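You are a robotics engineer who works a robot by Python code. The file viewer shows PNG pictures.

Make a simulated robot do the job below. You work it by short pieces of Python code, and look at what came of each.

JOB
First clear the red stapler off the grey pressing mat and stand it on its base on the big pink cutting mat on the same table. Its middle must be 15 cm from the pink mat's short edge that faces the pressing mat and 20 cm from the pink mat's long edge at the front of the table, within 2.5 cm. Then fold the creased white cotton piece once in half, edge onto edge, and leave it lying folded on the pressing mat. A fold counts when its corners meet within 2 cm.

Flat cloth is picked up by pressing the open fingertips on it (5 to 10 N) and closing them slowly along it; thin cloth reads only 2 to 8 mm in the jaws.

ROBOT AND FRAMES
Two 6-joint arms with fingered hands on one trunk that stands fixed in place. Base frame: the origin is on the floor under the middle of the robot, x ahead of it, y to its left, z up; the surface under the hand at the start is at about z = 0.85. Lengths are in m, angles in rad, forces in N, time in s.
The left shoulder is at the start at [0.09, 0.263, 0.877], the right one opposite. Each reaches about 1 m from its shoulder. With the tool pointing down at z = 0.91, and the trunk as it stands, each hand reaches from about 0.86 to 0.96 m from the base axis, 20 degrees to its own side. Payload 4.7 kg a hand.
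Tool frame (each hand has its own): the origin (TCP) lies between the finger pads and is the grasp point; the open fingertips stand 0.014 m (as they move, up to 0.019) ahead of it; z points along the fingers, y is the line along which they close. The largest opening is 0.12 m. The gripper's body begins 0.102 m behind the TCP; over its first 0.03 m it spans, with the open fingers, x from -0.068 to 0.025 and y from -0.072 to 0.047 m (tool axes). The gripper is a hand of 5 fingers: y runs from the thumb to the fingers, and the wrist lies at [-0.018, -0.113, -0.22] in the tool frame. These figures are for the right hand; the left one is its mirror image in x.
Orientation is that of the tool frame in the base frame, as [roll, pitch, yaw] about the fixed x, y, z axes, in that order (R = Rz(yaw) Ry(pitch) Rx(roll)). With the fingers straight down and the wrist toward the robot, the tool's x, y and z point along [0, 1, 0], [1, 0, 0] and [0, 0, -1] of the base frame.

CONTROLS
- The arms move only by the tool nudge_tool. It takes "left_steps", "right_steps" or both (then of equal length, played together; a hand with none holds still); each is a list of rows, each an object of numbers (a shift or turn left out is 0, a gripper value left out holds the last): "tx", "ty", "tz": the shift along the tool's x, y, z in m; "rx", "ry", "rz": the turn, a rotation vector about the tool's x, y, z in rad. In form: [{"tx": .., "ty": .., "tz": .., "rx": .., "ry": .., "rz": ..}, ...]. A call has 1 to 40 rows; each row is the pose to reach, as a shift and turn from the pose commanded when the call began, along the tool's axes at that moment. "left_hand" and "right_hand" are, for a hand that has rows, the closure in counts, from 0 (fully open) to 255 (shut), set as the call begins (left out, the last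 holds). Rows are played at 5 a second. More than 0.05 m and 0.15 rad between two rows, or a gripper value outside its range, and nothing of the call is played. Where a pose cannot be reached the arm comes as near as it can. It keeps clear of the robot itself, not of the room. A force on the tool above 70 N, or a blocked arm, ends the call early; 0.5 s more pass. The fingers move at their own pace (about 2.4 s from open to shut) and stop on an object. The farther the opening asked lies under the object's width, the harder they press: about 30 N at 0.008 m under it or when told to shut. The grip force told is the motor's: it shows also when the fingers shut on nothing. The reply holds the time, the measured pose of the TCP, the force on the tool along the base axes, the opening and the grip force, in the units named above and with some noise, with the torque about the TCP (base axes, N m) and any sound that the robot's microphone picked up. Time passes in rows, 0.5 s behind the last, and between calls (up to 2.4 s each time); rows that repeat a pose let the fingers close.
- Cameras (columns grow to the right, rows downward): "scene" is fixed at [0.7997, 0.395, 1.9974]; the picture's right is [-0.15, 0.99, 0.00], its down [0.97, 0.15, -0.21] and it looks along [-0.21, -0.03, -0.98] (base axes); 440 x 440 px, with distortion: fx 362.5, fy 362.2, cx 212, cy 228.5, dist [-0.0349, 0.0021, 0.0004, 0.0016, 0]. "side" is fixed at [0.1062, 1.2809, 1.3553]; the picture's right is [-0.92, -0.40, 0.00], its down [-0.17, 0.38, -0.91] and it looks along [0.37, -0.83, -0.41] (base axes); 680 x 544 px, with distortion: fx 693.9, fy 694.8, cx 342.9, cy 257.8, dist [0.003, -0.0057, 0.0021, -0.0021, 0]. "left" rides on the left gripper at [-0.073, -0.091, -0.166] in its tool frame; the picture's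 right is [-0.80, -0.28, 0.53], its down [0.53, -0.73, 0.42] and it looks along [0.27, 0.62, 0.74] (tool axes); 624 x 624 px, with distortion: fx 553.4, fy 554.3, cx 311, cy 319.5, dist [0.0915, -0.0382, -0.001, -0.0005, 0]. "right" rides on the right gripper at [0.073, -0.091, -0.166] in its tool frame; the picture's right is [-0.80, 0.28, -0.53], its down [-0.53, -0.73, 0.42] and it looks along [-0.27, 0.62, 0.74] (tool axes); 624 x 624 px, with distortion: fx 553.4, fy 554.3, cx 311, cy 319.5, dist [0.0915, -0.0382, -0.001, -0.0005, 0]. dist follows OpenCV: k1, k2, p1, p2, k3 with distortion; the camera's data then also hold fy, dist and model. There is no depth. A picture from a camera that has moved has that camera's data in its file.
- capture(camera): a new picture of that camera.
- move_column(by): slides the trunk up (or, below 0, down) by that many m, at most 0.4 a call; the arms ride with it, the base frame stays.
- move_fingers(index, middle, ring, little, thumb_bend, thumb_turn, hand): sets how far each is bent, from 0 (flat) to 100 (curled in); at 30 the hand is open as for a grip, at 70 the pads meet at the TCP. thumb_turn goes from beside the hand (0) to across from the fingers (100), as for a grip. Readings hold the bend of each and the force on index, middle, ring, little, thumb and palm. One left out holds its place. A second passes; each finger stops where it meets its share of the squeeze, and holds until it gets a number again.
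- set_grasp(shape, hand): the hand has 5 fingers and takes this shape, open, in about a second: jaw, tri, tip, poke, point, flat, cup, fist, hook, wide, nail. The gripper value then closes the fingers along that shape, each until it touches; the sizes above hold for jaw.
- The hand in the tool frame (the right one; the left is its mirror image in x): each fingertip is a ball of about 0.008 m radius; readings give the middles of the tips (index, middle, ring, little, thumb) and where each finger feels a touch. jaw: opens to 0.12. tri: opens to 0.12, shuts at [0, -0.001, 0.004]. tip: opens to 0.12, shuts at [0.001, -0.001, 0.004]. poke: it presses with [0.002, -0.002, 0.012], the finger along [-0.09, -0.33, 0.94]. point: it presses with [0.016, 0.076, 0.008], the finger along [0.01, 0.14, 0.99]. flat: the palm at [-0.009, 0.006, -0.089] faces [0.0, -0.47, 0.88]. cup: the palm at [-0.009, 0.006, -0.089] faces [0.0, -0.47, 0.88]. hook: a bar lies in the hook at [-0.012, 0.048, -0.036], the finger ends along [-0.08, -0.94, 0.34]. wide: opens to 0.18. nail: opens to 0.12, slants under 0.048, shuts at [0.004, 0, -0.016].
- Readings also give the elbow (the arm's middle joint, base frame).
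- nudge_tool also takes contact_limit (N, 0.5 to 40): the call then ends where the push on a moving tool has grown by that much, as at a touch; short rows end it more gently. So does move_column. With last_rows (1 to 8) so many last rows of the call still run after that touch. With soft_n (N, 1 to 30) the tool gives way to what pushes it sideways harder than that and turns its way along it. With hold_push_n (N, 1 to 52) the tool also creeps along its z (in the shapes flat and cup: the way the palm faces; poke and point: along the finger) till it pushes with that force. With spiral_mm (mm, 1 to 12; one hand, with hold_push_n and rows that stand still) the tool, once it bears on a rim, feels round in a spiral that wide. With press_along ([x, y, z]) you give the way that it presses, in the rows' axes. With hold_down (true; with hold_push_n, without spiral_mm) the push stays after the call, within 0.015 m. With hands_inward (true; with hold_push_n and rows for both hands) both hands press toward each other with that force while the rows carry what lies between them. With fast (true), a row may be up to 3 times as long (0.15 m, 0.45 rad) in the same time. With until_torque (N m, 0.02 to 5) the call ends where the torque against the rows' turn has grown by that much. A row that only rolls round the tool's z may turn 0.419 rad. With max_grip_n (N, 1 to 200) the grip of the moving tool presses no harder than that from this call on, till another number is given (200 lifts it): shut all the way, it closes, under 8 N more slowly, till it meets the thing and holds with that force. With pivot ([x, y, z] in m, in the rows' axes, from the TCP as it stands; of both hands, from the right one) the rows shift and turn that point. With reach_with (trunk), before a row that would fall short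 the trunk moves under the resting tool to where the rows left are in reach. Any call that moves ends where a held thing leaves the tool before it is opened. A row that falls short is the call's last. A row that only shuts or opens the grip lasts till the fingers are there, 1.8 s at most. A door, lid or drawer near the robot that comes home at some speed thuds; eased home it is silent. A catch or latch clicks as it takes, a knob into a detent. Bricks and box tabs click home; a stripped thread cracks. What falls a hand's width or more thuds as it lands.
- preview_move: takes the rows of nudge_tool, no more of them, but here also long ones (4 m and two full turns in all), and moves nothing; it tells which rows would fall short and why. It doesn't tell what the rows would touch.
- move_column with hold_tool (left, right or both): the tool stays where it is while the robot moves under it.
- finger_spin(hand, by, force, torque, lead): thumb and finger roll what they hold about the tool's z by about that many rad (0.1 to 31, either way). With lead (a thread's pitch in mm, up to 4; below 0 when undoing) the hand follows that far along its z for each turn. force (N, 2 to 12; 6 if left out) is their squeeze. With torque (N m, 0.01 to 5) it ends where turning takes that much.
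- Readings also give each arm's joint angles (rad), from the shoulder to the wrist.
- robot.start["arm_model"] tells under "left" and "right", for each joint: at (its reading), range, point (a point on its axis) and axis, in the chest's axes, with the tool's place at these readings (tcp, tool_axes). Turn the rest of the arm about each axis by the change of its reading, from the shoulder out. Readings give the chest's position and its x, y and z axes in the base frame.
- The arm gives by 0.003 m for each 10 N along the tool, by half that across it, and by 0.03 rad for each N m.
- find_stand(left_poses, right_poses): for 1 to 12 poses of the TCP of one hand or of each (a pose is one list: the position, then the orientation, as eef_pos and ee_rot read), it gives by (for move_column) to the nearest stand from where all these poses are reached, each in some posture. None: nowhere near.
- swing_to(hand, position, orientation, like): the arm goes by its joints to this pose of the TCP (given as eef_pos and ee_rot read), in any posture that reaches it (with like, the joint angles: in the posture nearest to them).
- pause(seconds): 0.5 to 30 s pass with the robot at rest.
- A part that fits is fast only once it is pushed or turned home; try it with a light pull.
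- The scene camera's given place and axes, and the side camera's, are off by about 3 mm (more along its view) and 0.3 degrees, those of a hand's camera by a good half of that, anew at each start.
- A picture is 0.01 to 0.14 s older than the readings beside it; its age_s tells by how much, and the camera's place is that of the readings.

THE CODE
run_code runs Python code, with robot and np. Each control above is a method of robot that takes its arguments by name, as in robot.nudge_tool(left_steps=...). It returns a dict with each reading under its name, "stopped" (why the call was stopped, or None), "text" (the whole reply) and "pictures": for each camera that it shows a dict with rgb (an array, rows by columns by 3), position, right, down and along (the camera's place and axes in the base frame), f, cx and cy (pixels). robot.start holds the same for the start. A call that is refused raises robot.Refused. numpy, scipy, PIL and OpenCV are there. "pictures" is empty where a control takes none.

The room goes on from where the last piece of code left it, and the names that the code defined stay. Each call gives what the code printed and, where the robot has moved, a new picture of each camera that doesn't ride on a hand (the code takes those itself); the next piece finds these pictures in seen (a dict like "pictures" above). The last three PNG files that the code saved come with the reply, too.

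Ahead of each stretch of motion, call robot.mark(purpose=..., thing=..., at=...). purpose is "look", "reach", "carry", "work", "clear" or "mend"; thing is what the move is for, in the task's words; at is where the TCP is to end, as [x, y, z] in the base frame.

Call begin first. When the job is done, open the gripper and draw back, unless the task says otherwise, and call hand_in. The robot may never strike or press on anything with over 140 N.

Request:
begin()

```text
The code runs in /workdir/runs/start0.
t: 0.0
left_eef_pos: [0.2801, 0.43, 1.0658]
left_ee_rot: [-3.14, 0.002, 1.571]
left_ft_force: [-0.4, 0.2, 0.1]
left_wrist_torque: [0.03, 0.02, -0.02]
left_opening: 0.1194
left_finger_force: 0.1
left_shape: jaw
left_bend: [30.0, 30.0, 30.0, 30.0, 30.0, 97.0]
left_finger forces: [0.0, 0.0, 0.0, 0.0, 0.0, 0.1]
left_fingertips: [[-0.007, 0.0681, 0.004], [0.0135, 0.0682, 0.005], [0.0332, 0.0694, 0.0007], [0.0514, 0.0665, -0.0214], [0.0002, -0.0686, 0.0034]]
left_joint angles: [1.115, 2.149, 0.0, 2.046, -0.909, 1.731, -2.438]
left_elbow: [-0.0005, 0.6321, 1.0734]
right_eef_pos: [0.702, 0.106, 1.0896]
right_ee_rot: [-3.139, 0.001, 1.571]
right_ft_force: [-0.8, -0.2, 0.2]
right_wrist_torque: [0.01, 0.01, -0.01]
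right_opening: 0.1197
right_finger_force: 0.1
right_shape: jaw
right_bend: [30.0, 30.0, 30.0, 30.0, 30.0, 97.0]
right_finger forces: [0.0, 0.0, 0.1, 0.0, 0.0, 0.0]
right_fingertips: [[0.0067, 0.0686, 0.0045], [-0.0132, 0.0678, 0.0051], [-0.0321, 0.0696, 0.0007], [-0.0507, 0.0674, -0.0222], [-0.0001, -0.0687, 0.0029]]
right_joint angles: [2.044, 0.003, 0.0, 0.702, 0.19, -2.007, 0.562]
right_elbow: [0.4382, -0.0752, 1.0645]
trunk travel left (down, up): [-0.342, 0.598]
chest position: [0.0017, 0.0026, 0.8657]
chest axes: [[1.0, 0.0004, -0.003], [-0.0004, 1.0, -0.0027], [0.003, 0.0027, 1.0]]
at 0 s; pictures: scene, side
```

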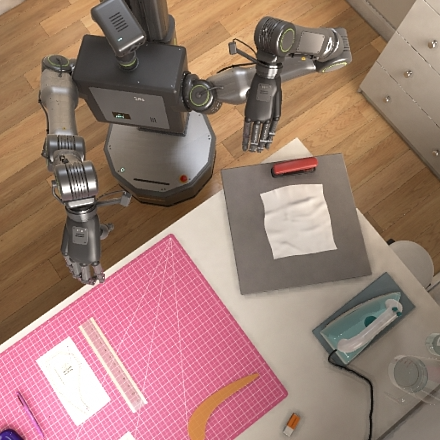

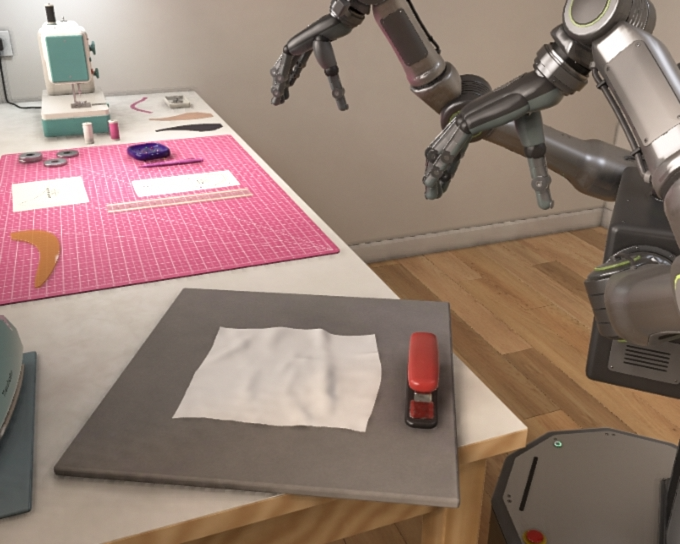

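```python
import numpy as np, cv2, json
from PIL import Image
s=robot.start
print(s.keys())
for k,v in s['pictures'].items():
    print(k,{a:(b if a!='rgb' else b.shape) for a,b in v.items()})
print(s['arm_model'])
def save(rgb,name,scale=1,crop=None):
    im=Image.fromarray(np.asarray(rgb).astype(np.uint8))
    if crop: im=im.crop(crop)
    im=im.resize((int(im.width*scale),int(im.height*scale)),Image.BICUBIC)
    im.save(name)
save(s['pictures']['scene']['rgb'],'scene0.png',3)
save(s['pictures']['side']['rgb'],'side0.png',2)
import os;print(os.getcwd())
```

```text
dict_keys(['stopped', 'text', 't', 'left_eef_pos', 'left_ee_rot', 'left_ft_force', 'left_wrist_torque', 'left_opening', 'left_finger_force', 'left_shape', 'left_bend', 'left_finger forces', 'left_fingertips', 'left_joint angles', 'left_elbow', 'right_eef_pos', 'right_ee_rot', 'right_ft_force', 'right_wrist_torque', 'right_opening', 'right_finger_force', 'right_shape', 'right_bend', 'right_finger forces', 'right_fingertips', 'right_joint angles', 'right_elbow', 'trunk travel left (down, up)', 'chest position', 'chest axes', 'pictures', 'arm_model'])
scene {'position': array([0.7997, 0.395 , 1.9974]), 'right': array([-0.1534,  0.9882,  0.    ]), 'down': array([ 0.9661,  0.15  , -0.2102]), 'along': array([-0.2077, -0.0322, -0.9777]), 'f': 362.5, 'cx': 212.0, 'cy': 228.5, 'fy': 362.2, 'dist': array([-0.0349,  0.0021,  0.0004,  0.0016,  0.    ]), 'model': 'radial', 'age_s': 0.054, 'rgb': (440, 440, 3)}
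right {'position': array([0.6095, 0.1799, 1.2551]), 'right': array([ 0.2811, -0.8033,  0.5251]), 'down': array([-0.7331, -0.5328, -0.4228]), 'along': array([ 0.6194, -0.266 , -0.7386]), 'f': 553.4, 'cx': 311.0, 'cy': 319.5, 'fy': 554.3, 'dist': array([ 0.0915, -0.0382, -0.001 , -0.0005,  0.    ]), 'model': 'radial', 'age_s': 0.049, 'rgb': (624, 624, 3)}
left {'position': array([0.1886, 0.3573, 1.232 ]), 'right': array([-0.2803, -0.8046, -0.5234]), 'down': array([-0.7334,  0.5313, -0.4241]), 'along': array([ 0.6193,  0.265 , -0.7391]), 'f': 553.4, 'cx': 311.0, 'cy': 319.5, 'fy': 554.3, 'dist': array([ 0.0915, -0.0382, -0.001 , -0.0005,  0.    ]), 'model': 'radial', 'age_s': 0.022, 'rgb': (624, 624, 3)}
side {'position': array([0.1062, 1.2809, 1.3553]), 'right': array([-0.9151, -0.4032,  0.    ]), 'down': array([-0.1661,  0.377 , -0.9112]), 'along': array([ 0.3674, -0.8339, -0.4119]), 'f': 693.9, 'cx': 342.9, 'cy': 257.8, 'fy': 694.8, 'dist': array([ 0.003 , -0.0057,  0.0021, -0.0021,  0.    ]), 'model': 'radial', 'age_s': 0.07, 'rgb': (544, 680, 3)}
{'left': {'at': [1.11596, 2.14885, 0.0, 2.04535, -0.90967, 1.73189, -2.4377], 'range': [[-1.15192, 2.96706], [-0.40143, 2.56563], [0.0, 0.0], [0.03491, 2.51327], [-2.86234, 2.86234], [-2.00713, 2.00713], [-3.00197, 3.00197]], 'point': [[0.0674, 0.189, 0.001], [0.0874, 0.2608, 0.0133], [0.0557, 0.3738, 0.0646], [-0.0042, 0.6287, 0.2123], [0.0475, 0.5832, 0.2971], [0.1587, 0.4411, 0.4259], [0.192, 0.4413, 0.3821]], 'axis': [[0.0009, -0.9545, -0.2981], [0.4368, -0.2678, 0.8588], [0.0, 0.0, 0.0], [0.8648, 0.3879, -0.3189], [-0.5017, 0.6411, -0.5807], [0.5145, 0.7608, 0.3955], [-0.6059, -0.0038, 0.7955]], 'slides': [False, False, False, False, False, False, False], 'tcp': [0.2733, 0.4242, 0.2061], 'tool_axes': [[-0.0005, 1.0, 0.0044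], [1.0, 0.0005, 0.0051], [0.0051, 0.0044, -1.0]]}, 'right': {'at': [2.04291, 0.00262, 0.0, 0.70145, 0.18954, -2.00661, 0.56235], 'range': [[-1.15192, 2.96706], [-0.40143, 2.56563], [0.0, 0.0], [0.03491, 2.51327], [-2.86234, 2.86234], [-2.00713, 2.00713], [-3.00197, 3.00197]], 'point': [[0.0674, -0.1936, 0.0], [0.0872, -0.2596, 0.0309], [0.1962, -0.2074, 0.0735], [0.4355, -0.0772, 0.2004], [0.5016, -0.0251, 0.2701], [0.5802, 0.0813, 0.4481], [0.6135, 0.0815, 0.4043]], 'axis': [[-0.0009, -0.9561, 0.293], [0.4574, -0.2609, -0.8501], [0.0, 0.0, 0.0], [0.2597, -0.8751, 0.4083], [0.3545, 0.4797, 0.8026], [0.4244, -0.8474, 0.319], [0.6057, 0.0038, -0.7957]], 'slides': [False, False, False, False, False, False, False], 'tcp': [0.6947, 0.1002, 0.2284], 'tool_axes': [[-0.0002, 1.0, 0.0046], [1.0, 0.0002, 0.0049], [0.0049, 0.0046, -1.0]]}}
/workdir/runs/start0
at 0 s; pictures: scene0.png, side0.png
```

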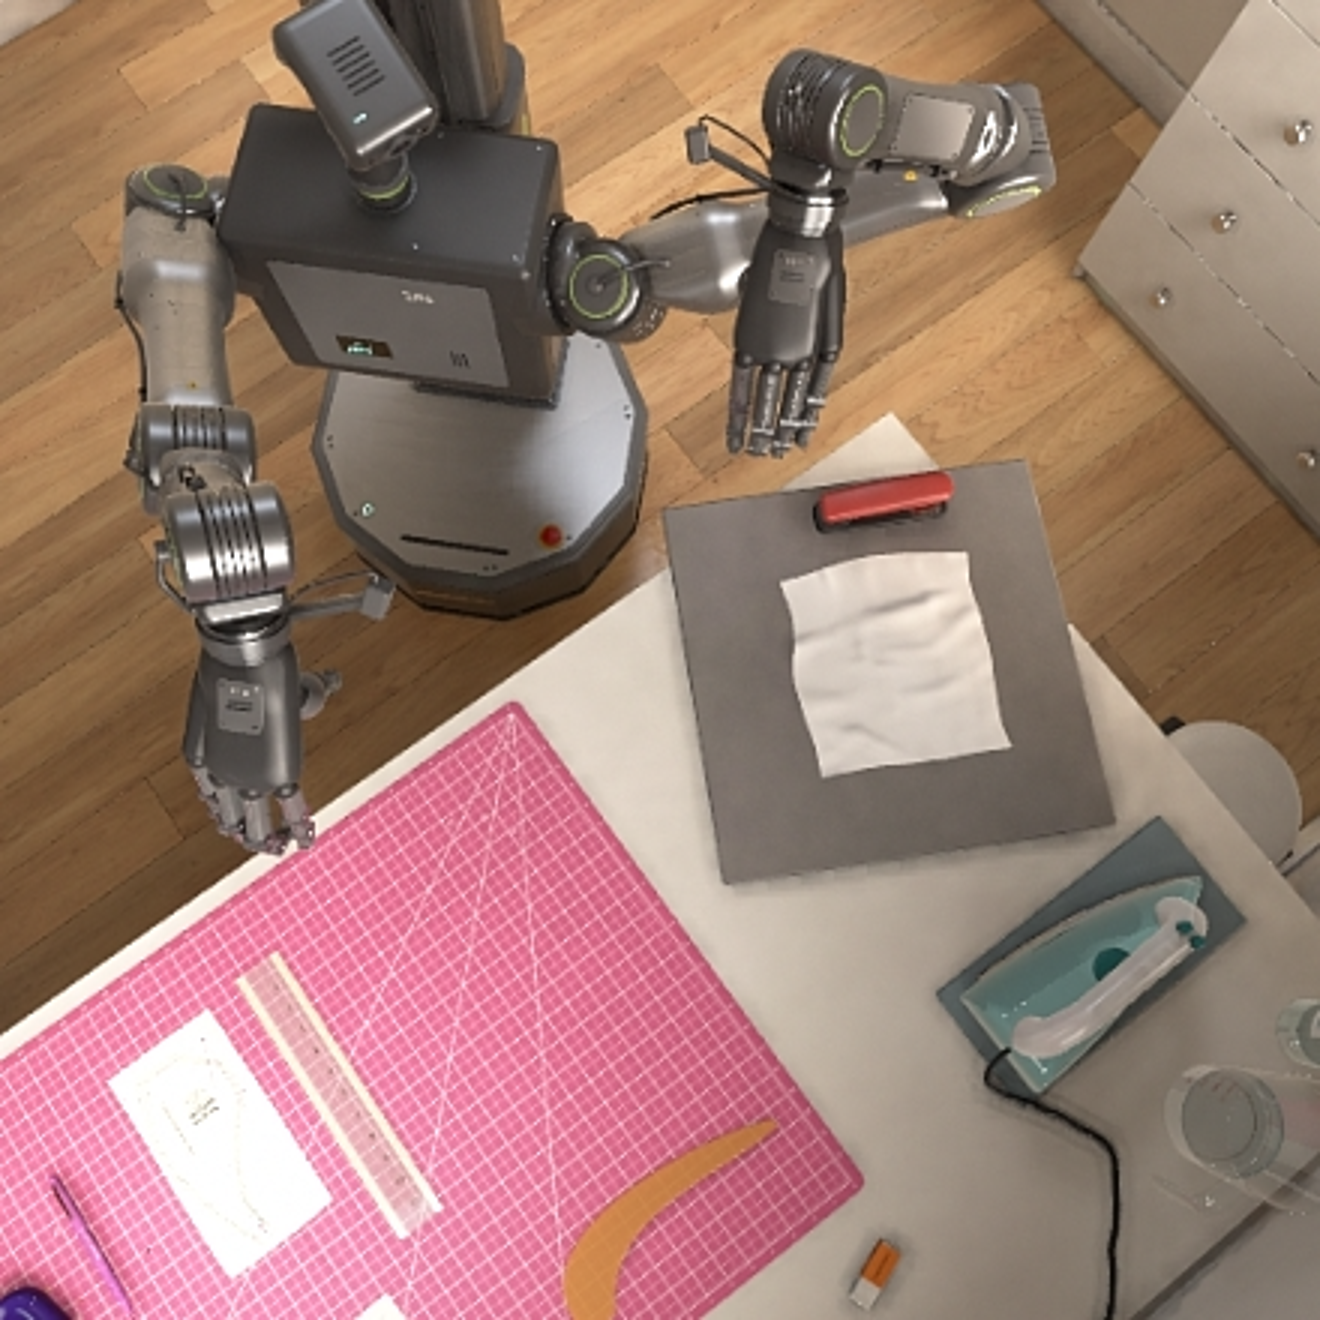

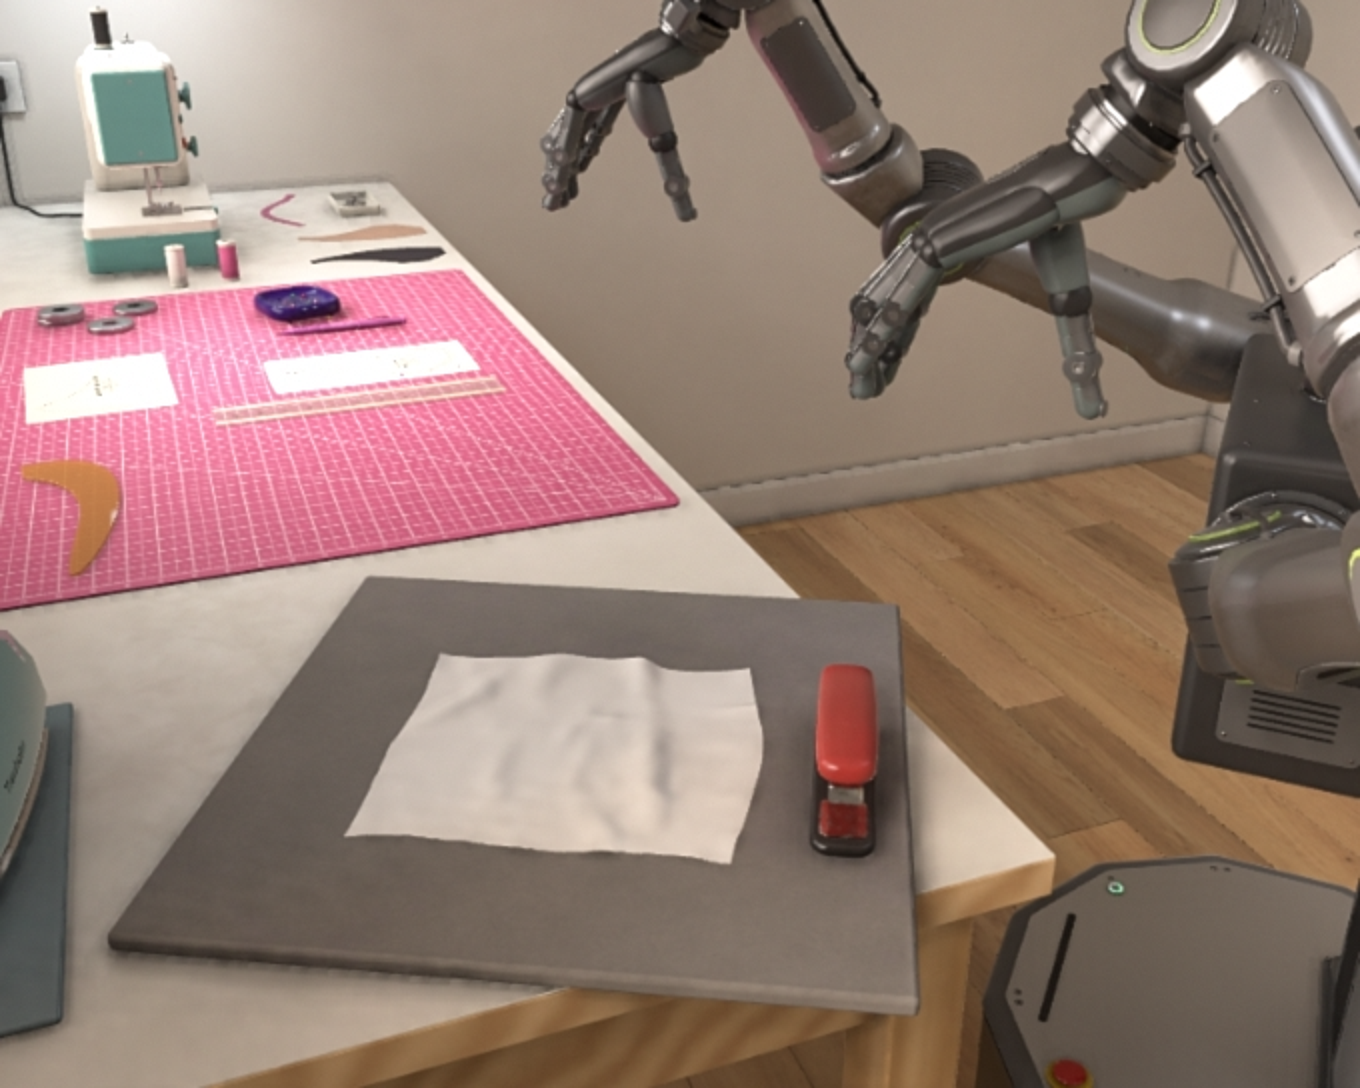

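```python
P0={k:v for k,v in s['pictures'].items()}
save(P0['left']['rgb'],'left0.png',2)
save(P0['right']['rgb'],'right0.png',2)
save(P0['side']['rgb'],'side0z.png',6,(370,300,500,460))
```

```text
at 0 s; pictures: left0.png, right0.png, side0z.png
```

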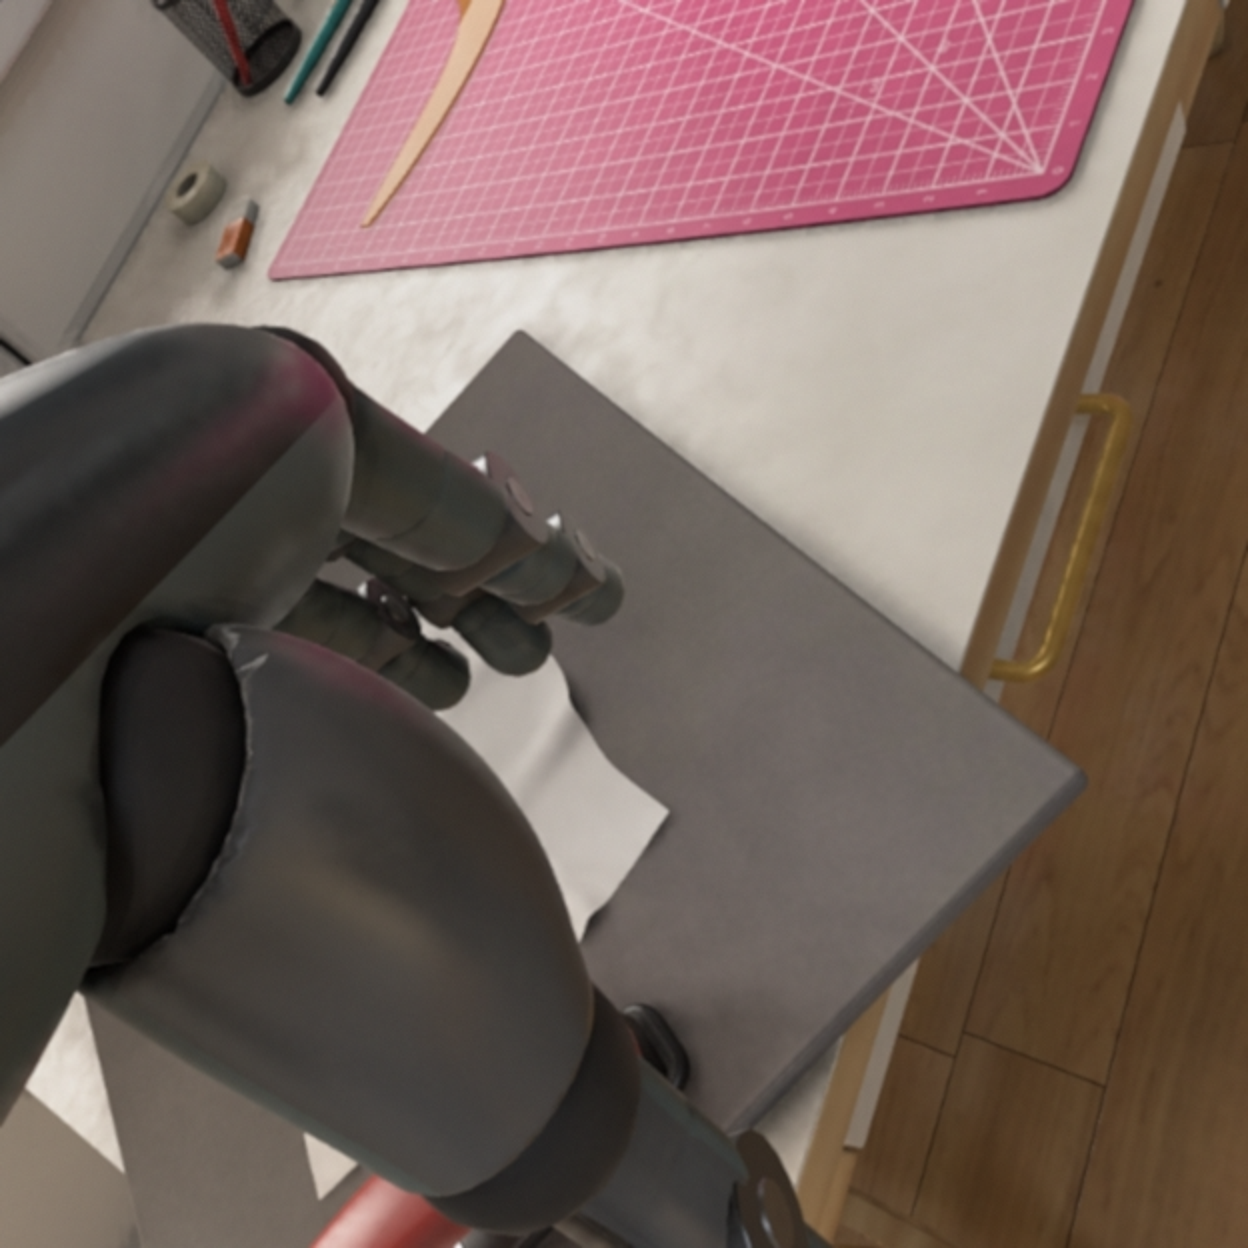

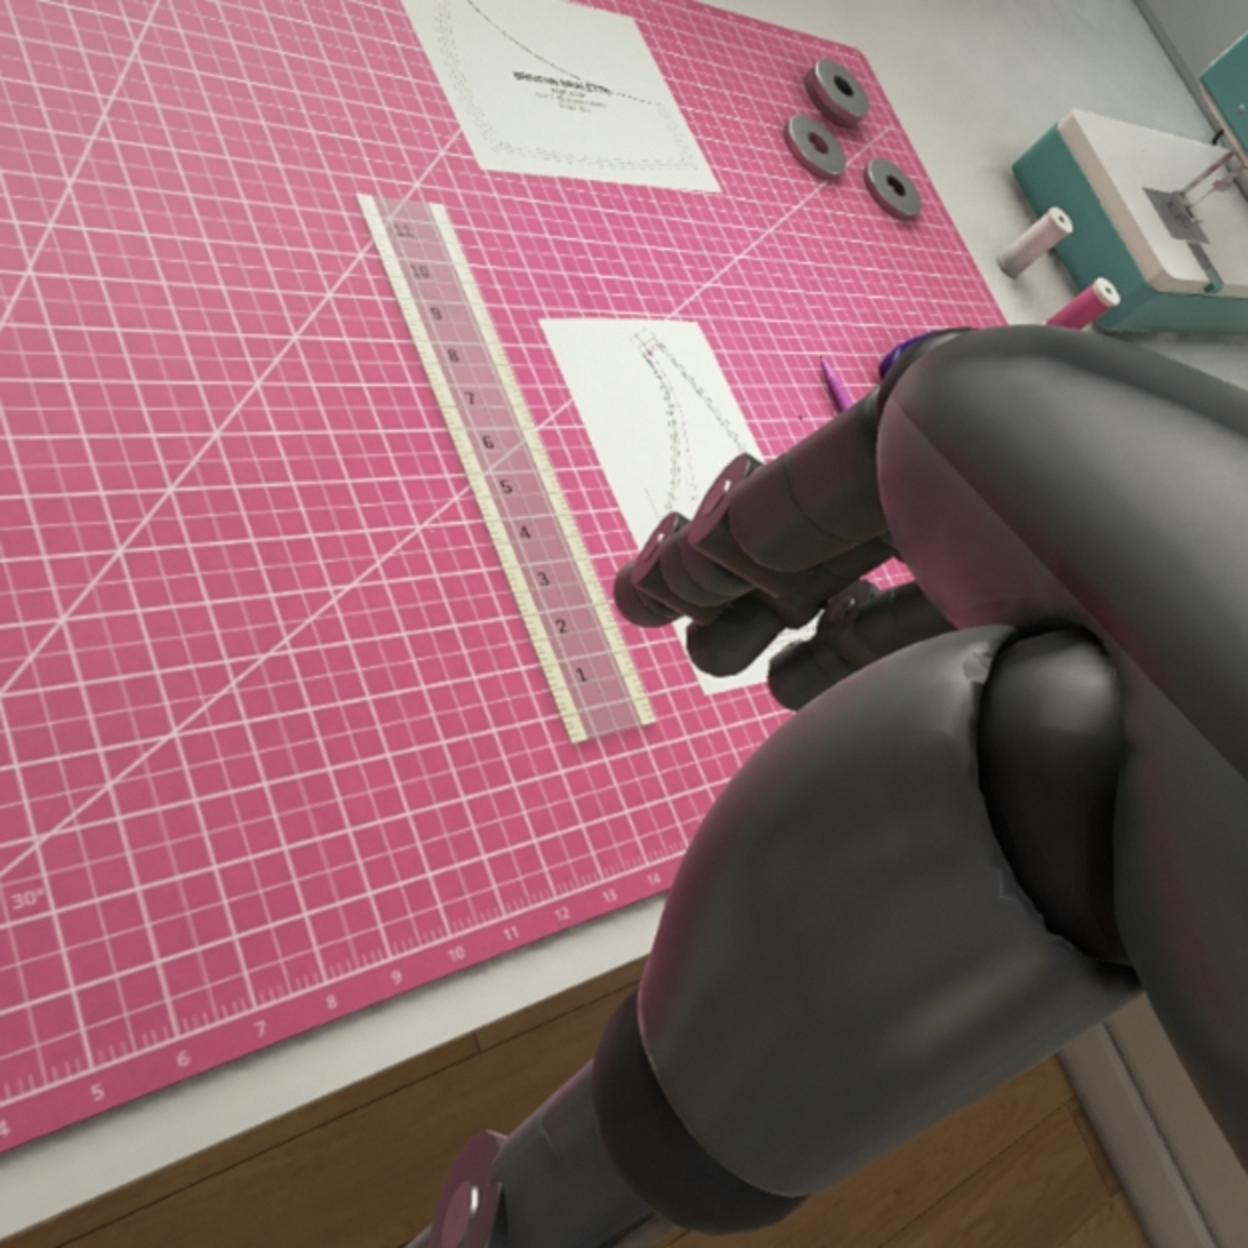

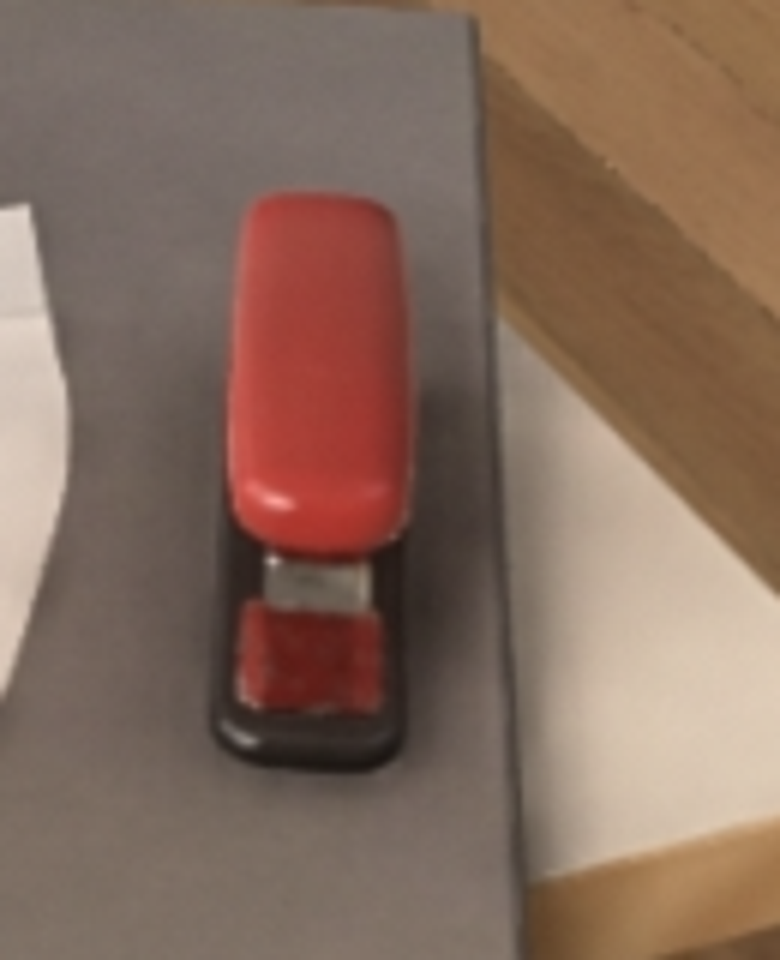

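```python
from scipy.spatial.transform import Rotation as Rot
def K(c): return np.array([[c['f'],0,c['cx']],[0,c.get('fy',c['f']),c['cy']],[0,0,1.]])
def Rc(c):
    M=np.array([c['right'],c['down'],c['along']],float)
    u,_,vt=np.linalg.svd(M); return u@vt
def ray(c,uv):
    p=cv2.undistortPoints(np.array([[uv]],float),K(c),np.array(c['dist'],float))[0,0]
    d=Rc(c).T@np.array([p[0],p[1],1.]); return np.array(c['position'],float),d/np.linalg.norm(d)
def onz(c,uv,z):
    o,d=ray(c,uv); return o+d*(z-o[2])/d[2]
def proj(c,X):
    X=np.atleast_2d(np.array(X,float)); Y=(X-np.array(c['position']))@Rc(c).T
    p,_=cv2.projectPoints(Y,np.zeros(3),np.zeros(3),K(c),np.array(c['dist'],float)); return p[:,0]
def tri(obs):
    A=np.zeros((3,3));b=np.zeros(3);rs=[]
    for c,uv in obs:
        o,d=ray(c,uv);M=np.eye(3)-np.outer(d,d);A+=M;b+=M@o;rs.append((o,M))
    X=np.linalg.solve(A,b); return X,[round(float(np.linalg.norm(M@(X-o))),4) for o,M in rs]
np.set_printoptions(precision=4,suppress=True)
def up(uv,k,off=(0,0)): return ((uv[0]+.5)/k-.5+off[0],(uv[1]+.5)/k-.5+off[1])
sc,sd,lc,rc=P0['scene'],P0['side'],P0['left'],P0['right']
pts={'mat_nearR':[(sc,up((664,510),3)),(sd,up((899,604),2)),(lc,up((1080,768),2))],
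'mat_farR':[(sc,up((725,882),3)),(sd,up((368,577),2)),(lc,up((521,330),2))],
'mat_farL':[(sc,up((1115,822),3)),(sd,up((108,938),2))],
'mat_nearL':[(sc,up((1026,459),3)),(sd,up((918,1002),2))],
'cl_nearR':[(sc,up((780,581),3)),(sd,up((750,669),2)),(lc,up((669,811),2))],
'cl_farR':[(sc,up((822,777),3)),(sd,up((440,654),2))],
'cl_farL':[(sc,up((1012,746),3)),(sd,up((345,835),2))],
'cl_nearL':[(sc,up((967,551),3)),(sd,up((731,863),2))],
'pink_c':[(sc,up((515,699),3)),(sd,up((682,503),2)),(lc,up((1064,197),2))],
'pink_far':[(sc,up((866,1186),3)),(lc,up((267,279),2))],
'table_c':[(sc,up((891,412),3)),(sd,up((1055,857),2))],
'ruler':[(sc,up((276,953),3)),(sd,up((505,391),2)),(rc,up((573,743),2))],
'ruler2':[(sc,up((441,1209),3)),(sd,up((216,424),2)),(rc,up((358,195),2))],
}
for k,v in pts.items(): print(k,*tri(v))
save(sc['rgb'],'a.png',10,(250,140,350,270))
```

```text
mat_nearR [0.3454 0.3548 0.8533] [0.0069, 0.0091, 0.0029]
mat_farR [0.7432 0.4792 0.8551] [0.0046, 0.0058, 0.0034]
mat_farL [0.6212 0.8762 0.8501] [0.0031, 0.0031]
mat_nearL [0.2198 0.7512 0.8485] [0.0062, 0.0062]
cl_nearR [0.4107 0.4952 0.8575] [0.0057, 0.0065, 0.0039]
cl_farR [0.6201 0.5626 0.8558] [0.0046, 0.0046]
cl_farL [0.5566 0.7594 0.8544] [0.004, 0.004]
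cl_nearL [0.3433 0.6928 0.8528] [0.0054, 0.0054]
pink_c [0.5829 0.2277 0.8449] [0.0058, 0.0078, 0.003]
pink_far [1.0213 0.6627 0.8442] [0.0032, 0.0032]
table_c [0.1796 0.5952 0.8376] [0.0068, 0.0068]
ruler [0.8848 0.0317 0.8469] [0.0067, 0.0082, 0.0054]
ruler2 [1.0983 0.2495 0.8531] [0.0079, 0.0076, 0.007]
at 0 s; pictures: a.png
```

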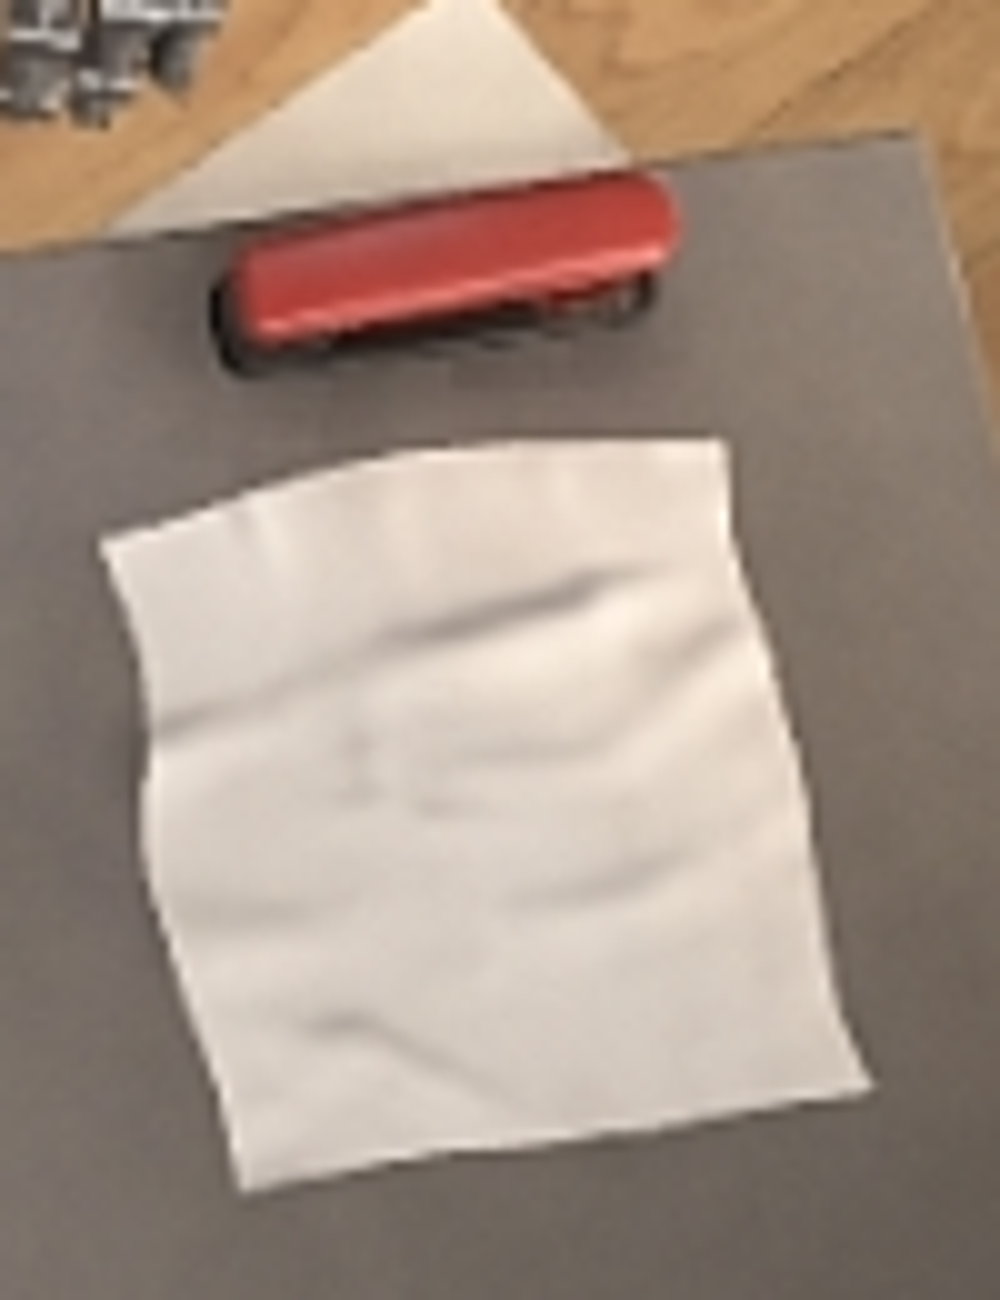

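```python
def cap(name,n=1):
    rs=[robot.capture(camera=name) for _ in range(n)]
    ps=[r['pictures'][name] for r in rs]
    c=dict(ps[-1]); c['rgb']=np.mean([p['rgb'].astype(float) for p in ps],0)
    for k in('position','right','down','along'): c[k]=np.mean([p[k] for p in ps],0)
    c['read']=rs[-1]
    return c
A0={k:cap(k,5) for k in('scene','side','left','right')}
print({k:(v['position'],v['along']) for k,v in A0.items()})
print(A0['scene']['read']['text'])
from PIL import ImageDraw
def sheet(items,name,R=12,k=12,cols=4,gain=None):
    n=len(items);rows=(n+cols-1)//cols;W=2*R*k
    S=Image.new('RGB',(cols*(W+4),rows*(W+4)))
    for i,(lab,c,uv) in enumerate(items):
        M=np.array([[1/k,0,uv[0]-R],[0,1/k,uv[1]-R]])
        im=cv2.warpAffine(np.asarray(c['rgb'],np.float32),M,(W,W),flags=cv2.INTER_CUBIC|cv2.WARP_INVERSE_MAP)
        im=Image.fromarray(np.clip(im,0,255).astype(np.uint8));d=ImageDraw.Draw(im)
        cc=R*k
        for a,b in((-30,-6),(6,30)):
            d.line([(cc+a,cc),(cc+b,cc)],fill=(0,255,0));d.line([(cc,cc+a),(cc,cc+b)],fill=(0,255,0))
        d.text((2,2),f"{lab} {uv[0]:.1f},{uv[1]:.1f}",fill=(0,0,255))
        S.paste(im,((i%cols)*(W+4),(i//cols)*(W+4)))
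    S.save(name)
nm={id(sc):'scene',id(sd):'side',id(lc):'left',id(rc):'right'}
obs={k:{nm[id(c)]:uv for c,uv in v} for k,v in pts.items()}
for cam in('scene','side'):
    sheet([(k,A0[cam],v[cam]) for k,v in obs.items() if cam in v],cam+'_s.png')
sheet([(k,A0[cam],v[cam]) for cam in('left','right') for k,v in obs.items() if cam in v],'h_s.png')
```

```text
{'scene': (array([0.7997, 0.395 , 1.9974]), array([-0.2077, -0.0322, -0.9777])), 'side': (array([0.1062, 1.2809, 1.3553]), array([ 0.3674, -0.8339, -0.4119])), 'left': (array([0.1886, 0.3573, 1.232 ]), array([ 0.6193,  0.265 , -0.7391])), 'right': (array([0.6095, 0.1799, 1.2551]), array([ 0.6194, -0.266 , -0.7386]))}
taken
at 0 s; pictures: scene_s.png, side_s.png, h_s.png
```

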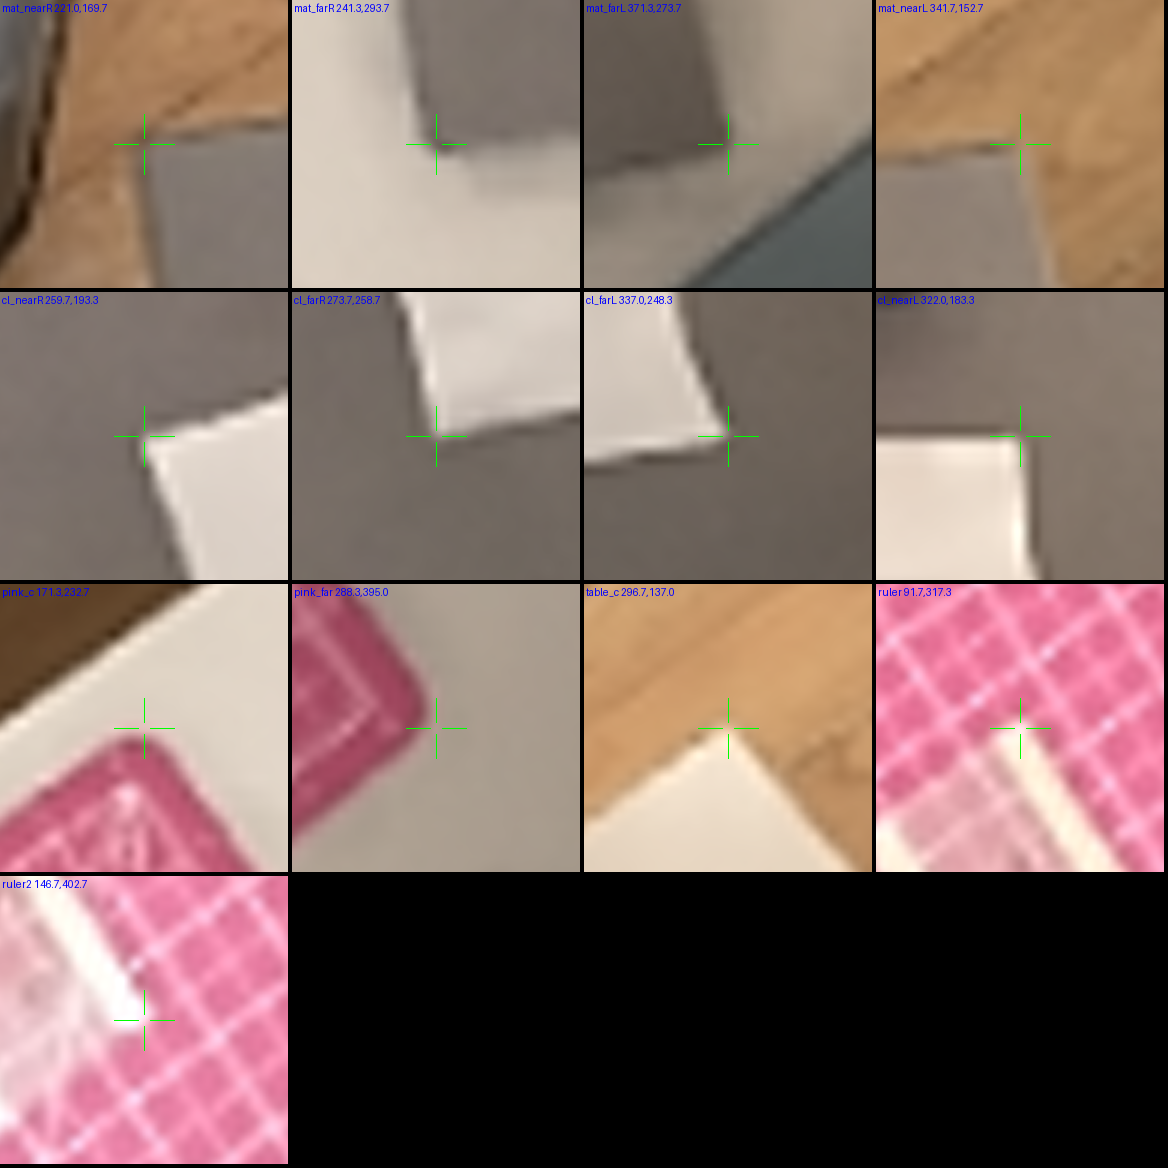

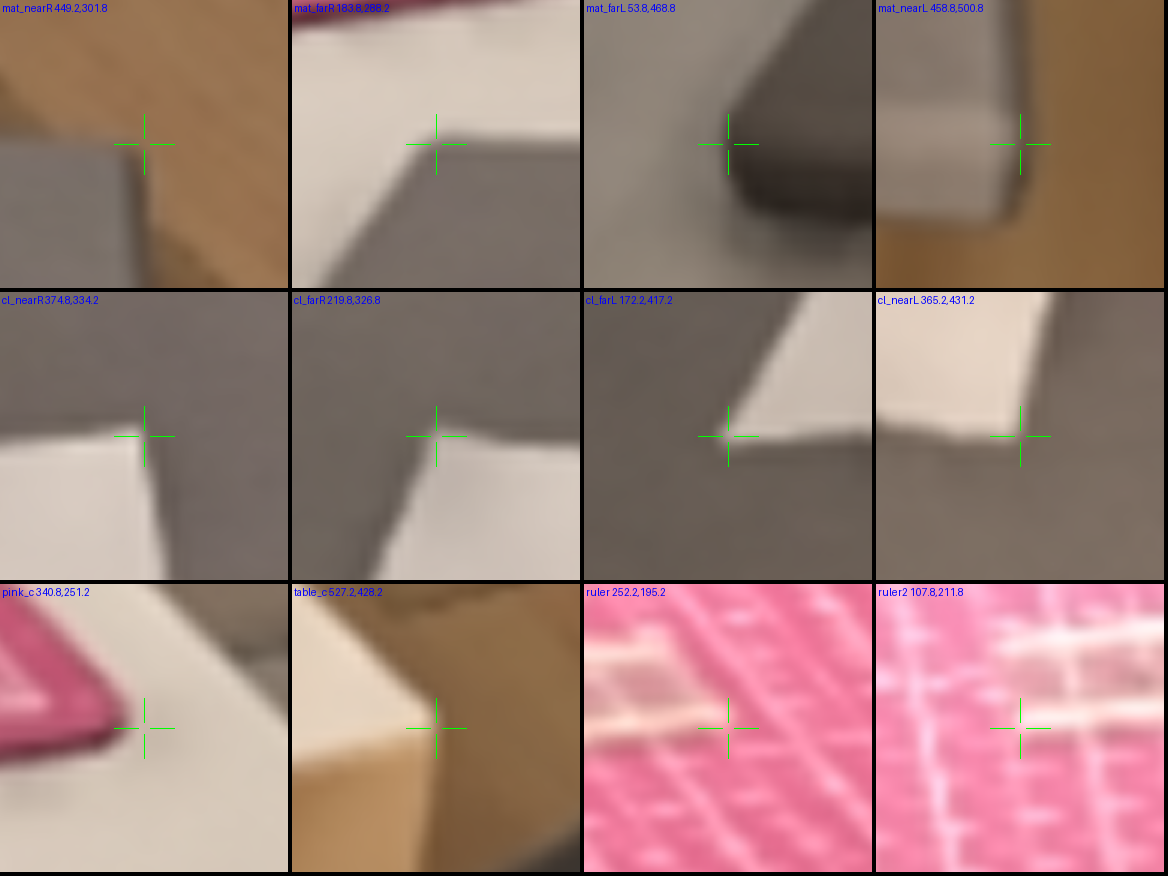

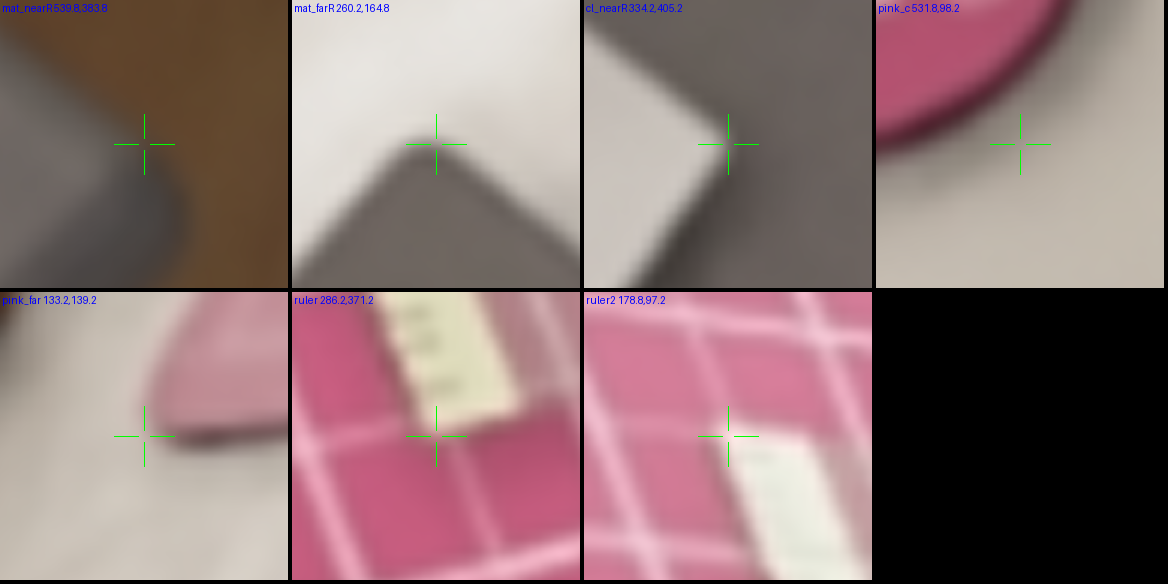

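```python
obs['pap1']={'scene':up((207,1010),3),'side':up((480,370),2),'right':up((705,694),2)}
obs['pap2']={'scene':up((332,1198),3),'side':up((276,394),2),'right':up((540,320),2)}
obs['pap3']={'scene':up((232,1277),3),'side':up((264,362),2),'right':up((697,323),2)}
obs['pap4']={'scene':up((108,1081),3),'side':up((461,341),2)}
obs['org']={'scene':(169.9,238.1),'side':(333.2,249.3),'left':up((1041,172),2)}
obs['pap5']={'scene':up((388,1297),3),'side':up((178,404),2),'right':up((482,169),2)}
new=['pap1','pap2','pap3','pap4','org','pap5']
sheet([(k+cam,A0[cam],obs[k][cam]) for k in new for cam in obs[k]],'a.png',cols=5,k=10)
def Rm(rpy): return Rot.from_euler('xyz',rpy).as_matrix()
def tips(r,h): return np.array(r[h+'_eef_pos'])+np.array(r[h+'_fingertips'])@Rm(r[h+'_ee_rot']).T
it=[]
for h in('left','right'):
    T=tips(s,h)
    for cam in('side','scene'):
        for i in (0,1,4):
            it.append((h+cam+str(i),A0[cam],proj(A0[cam],T[i])[0]))
sheet(it,'b.png',R=16,k=9,cols=3)
```

```text
at 0 s; pictures: a.png, b.png
```

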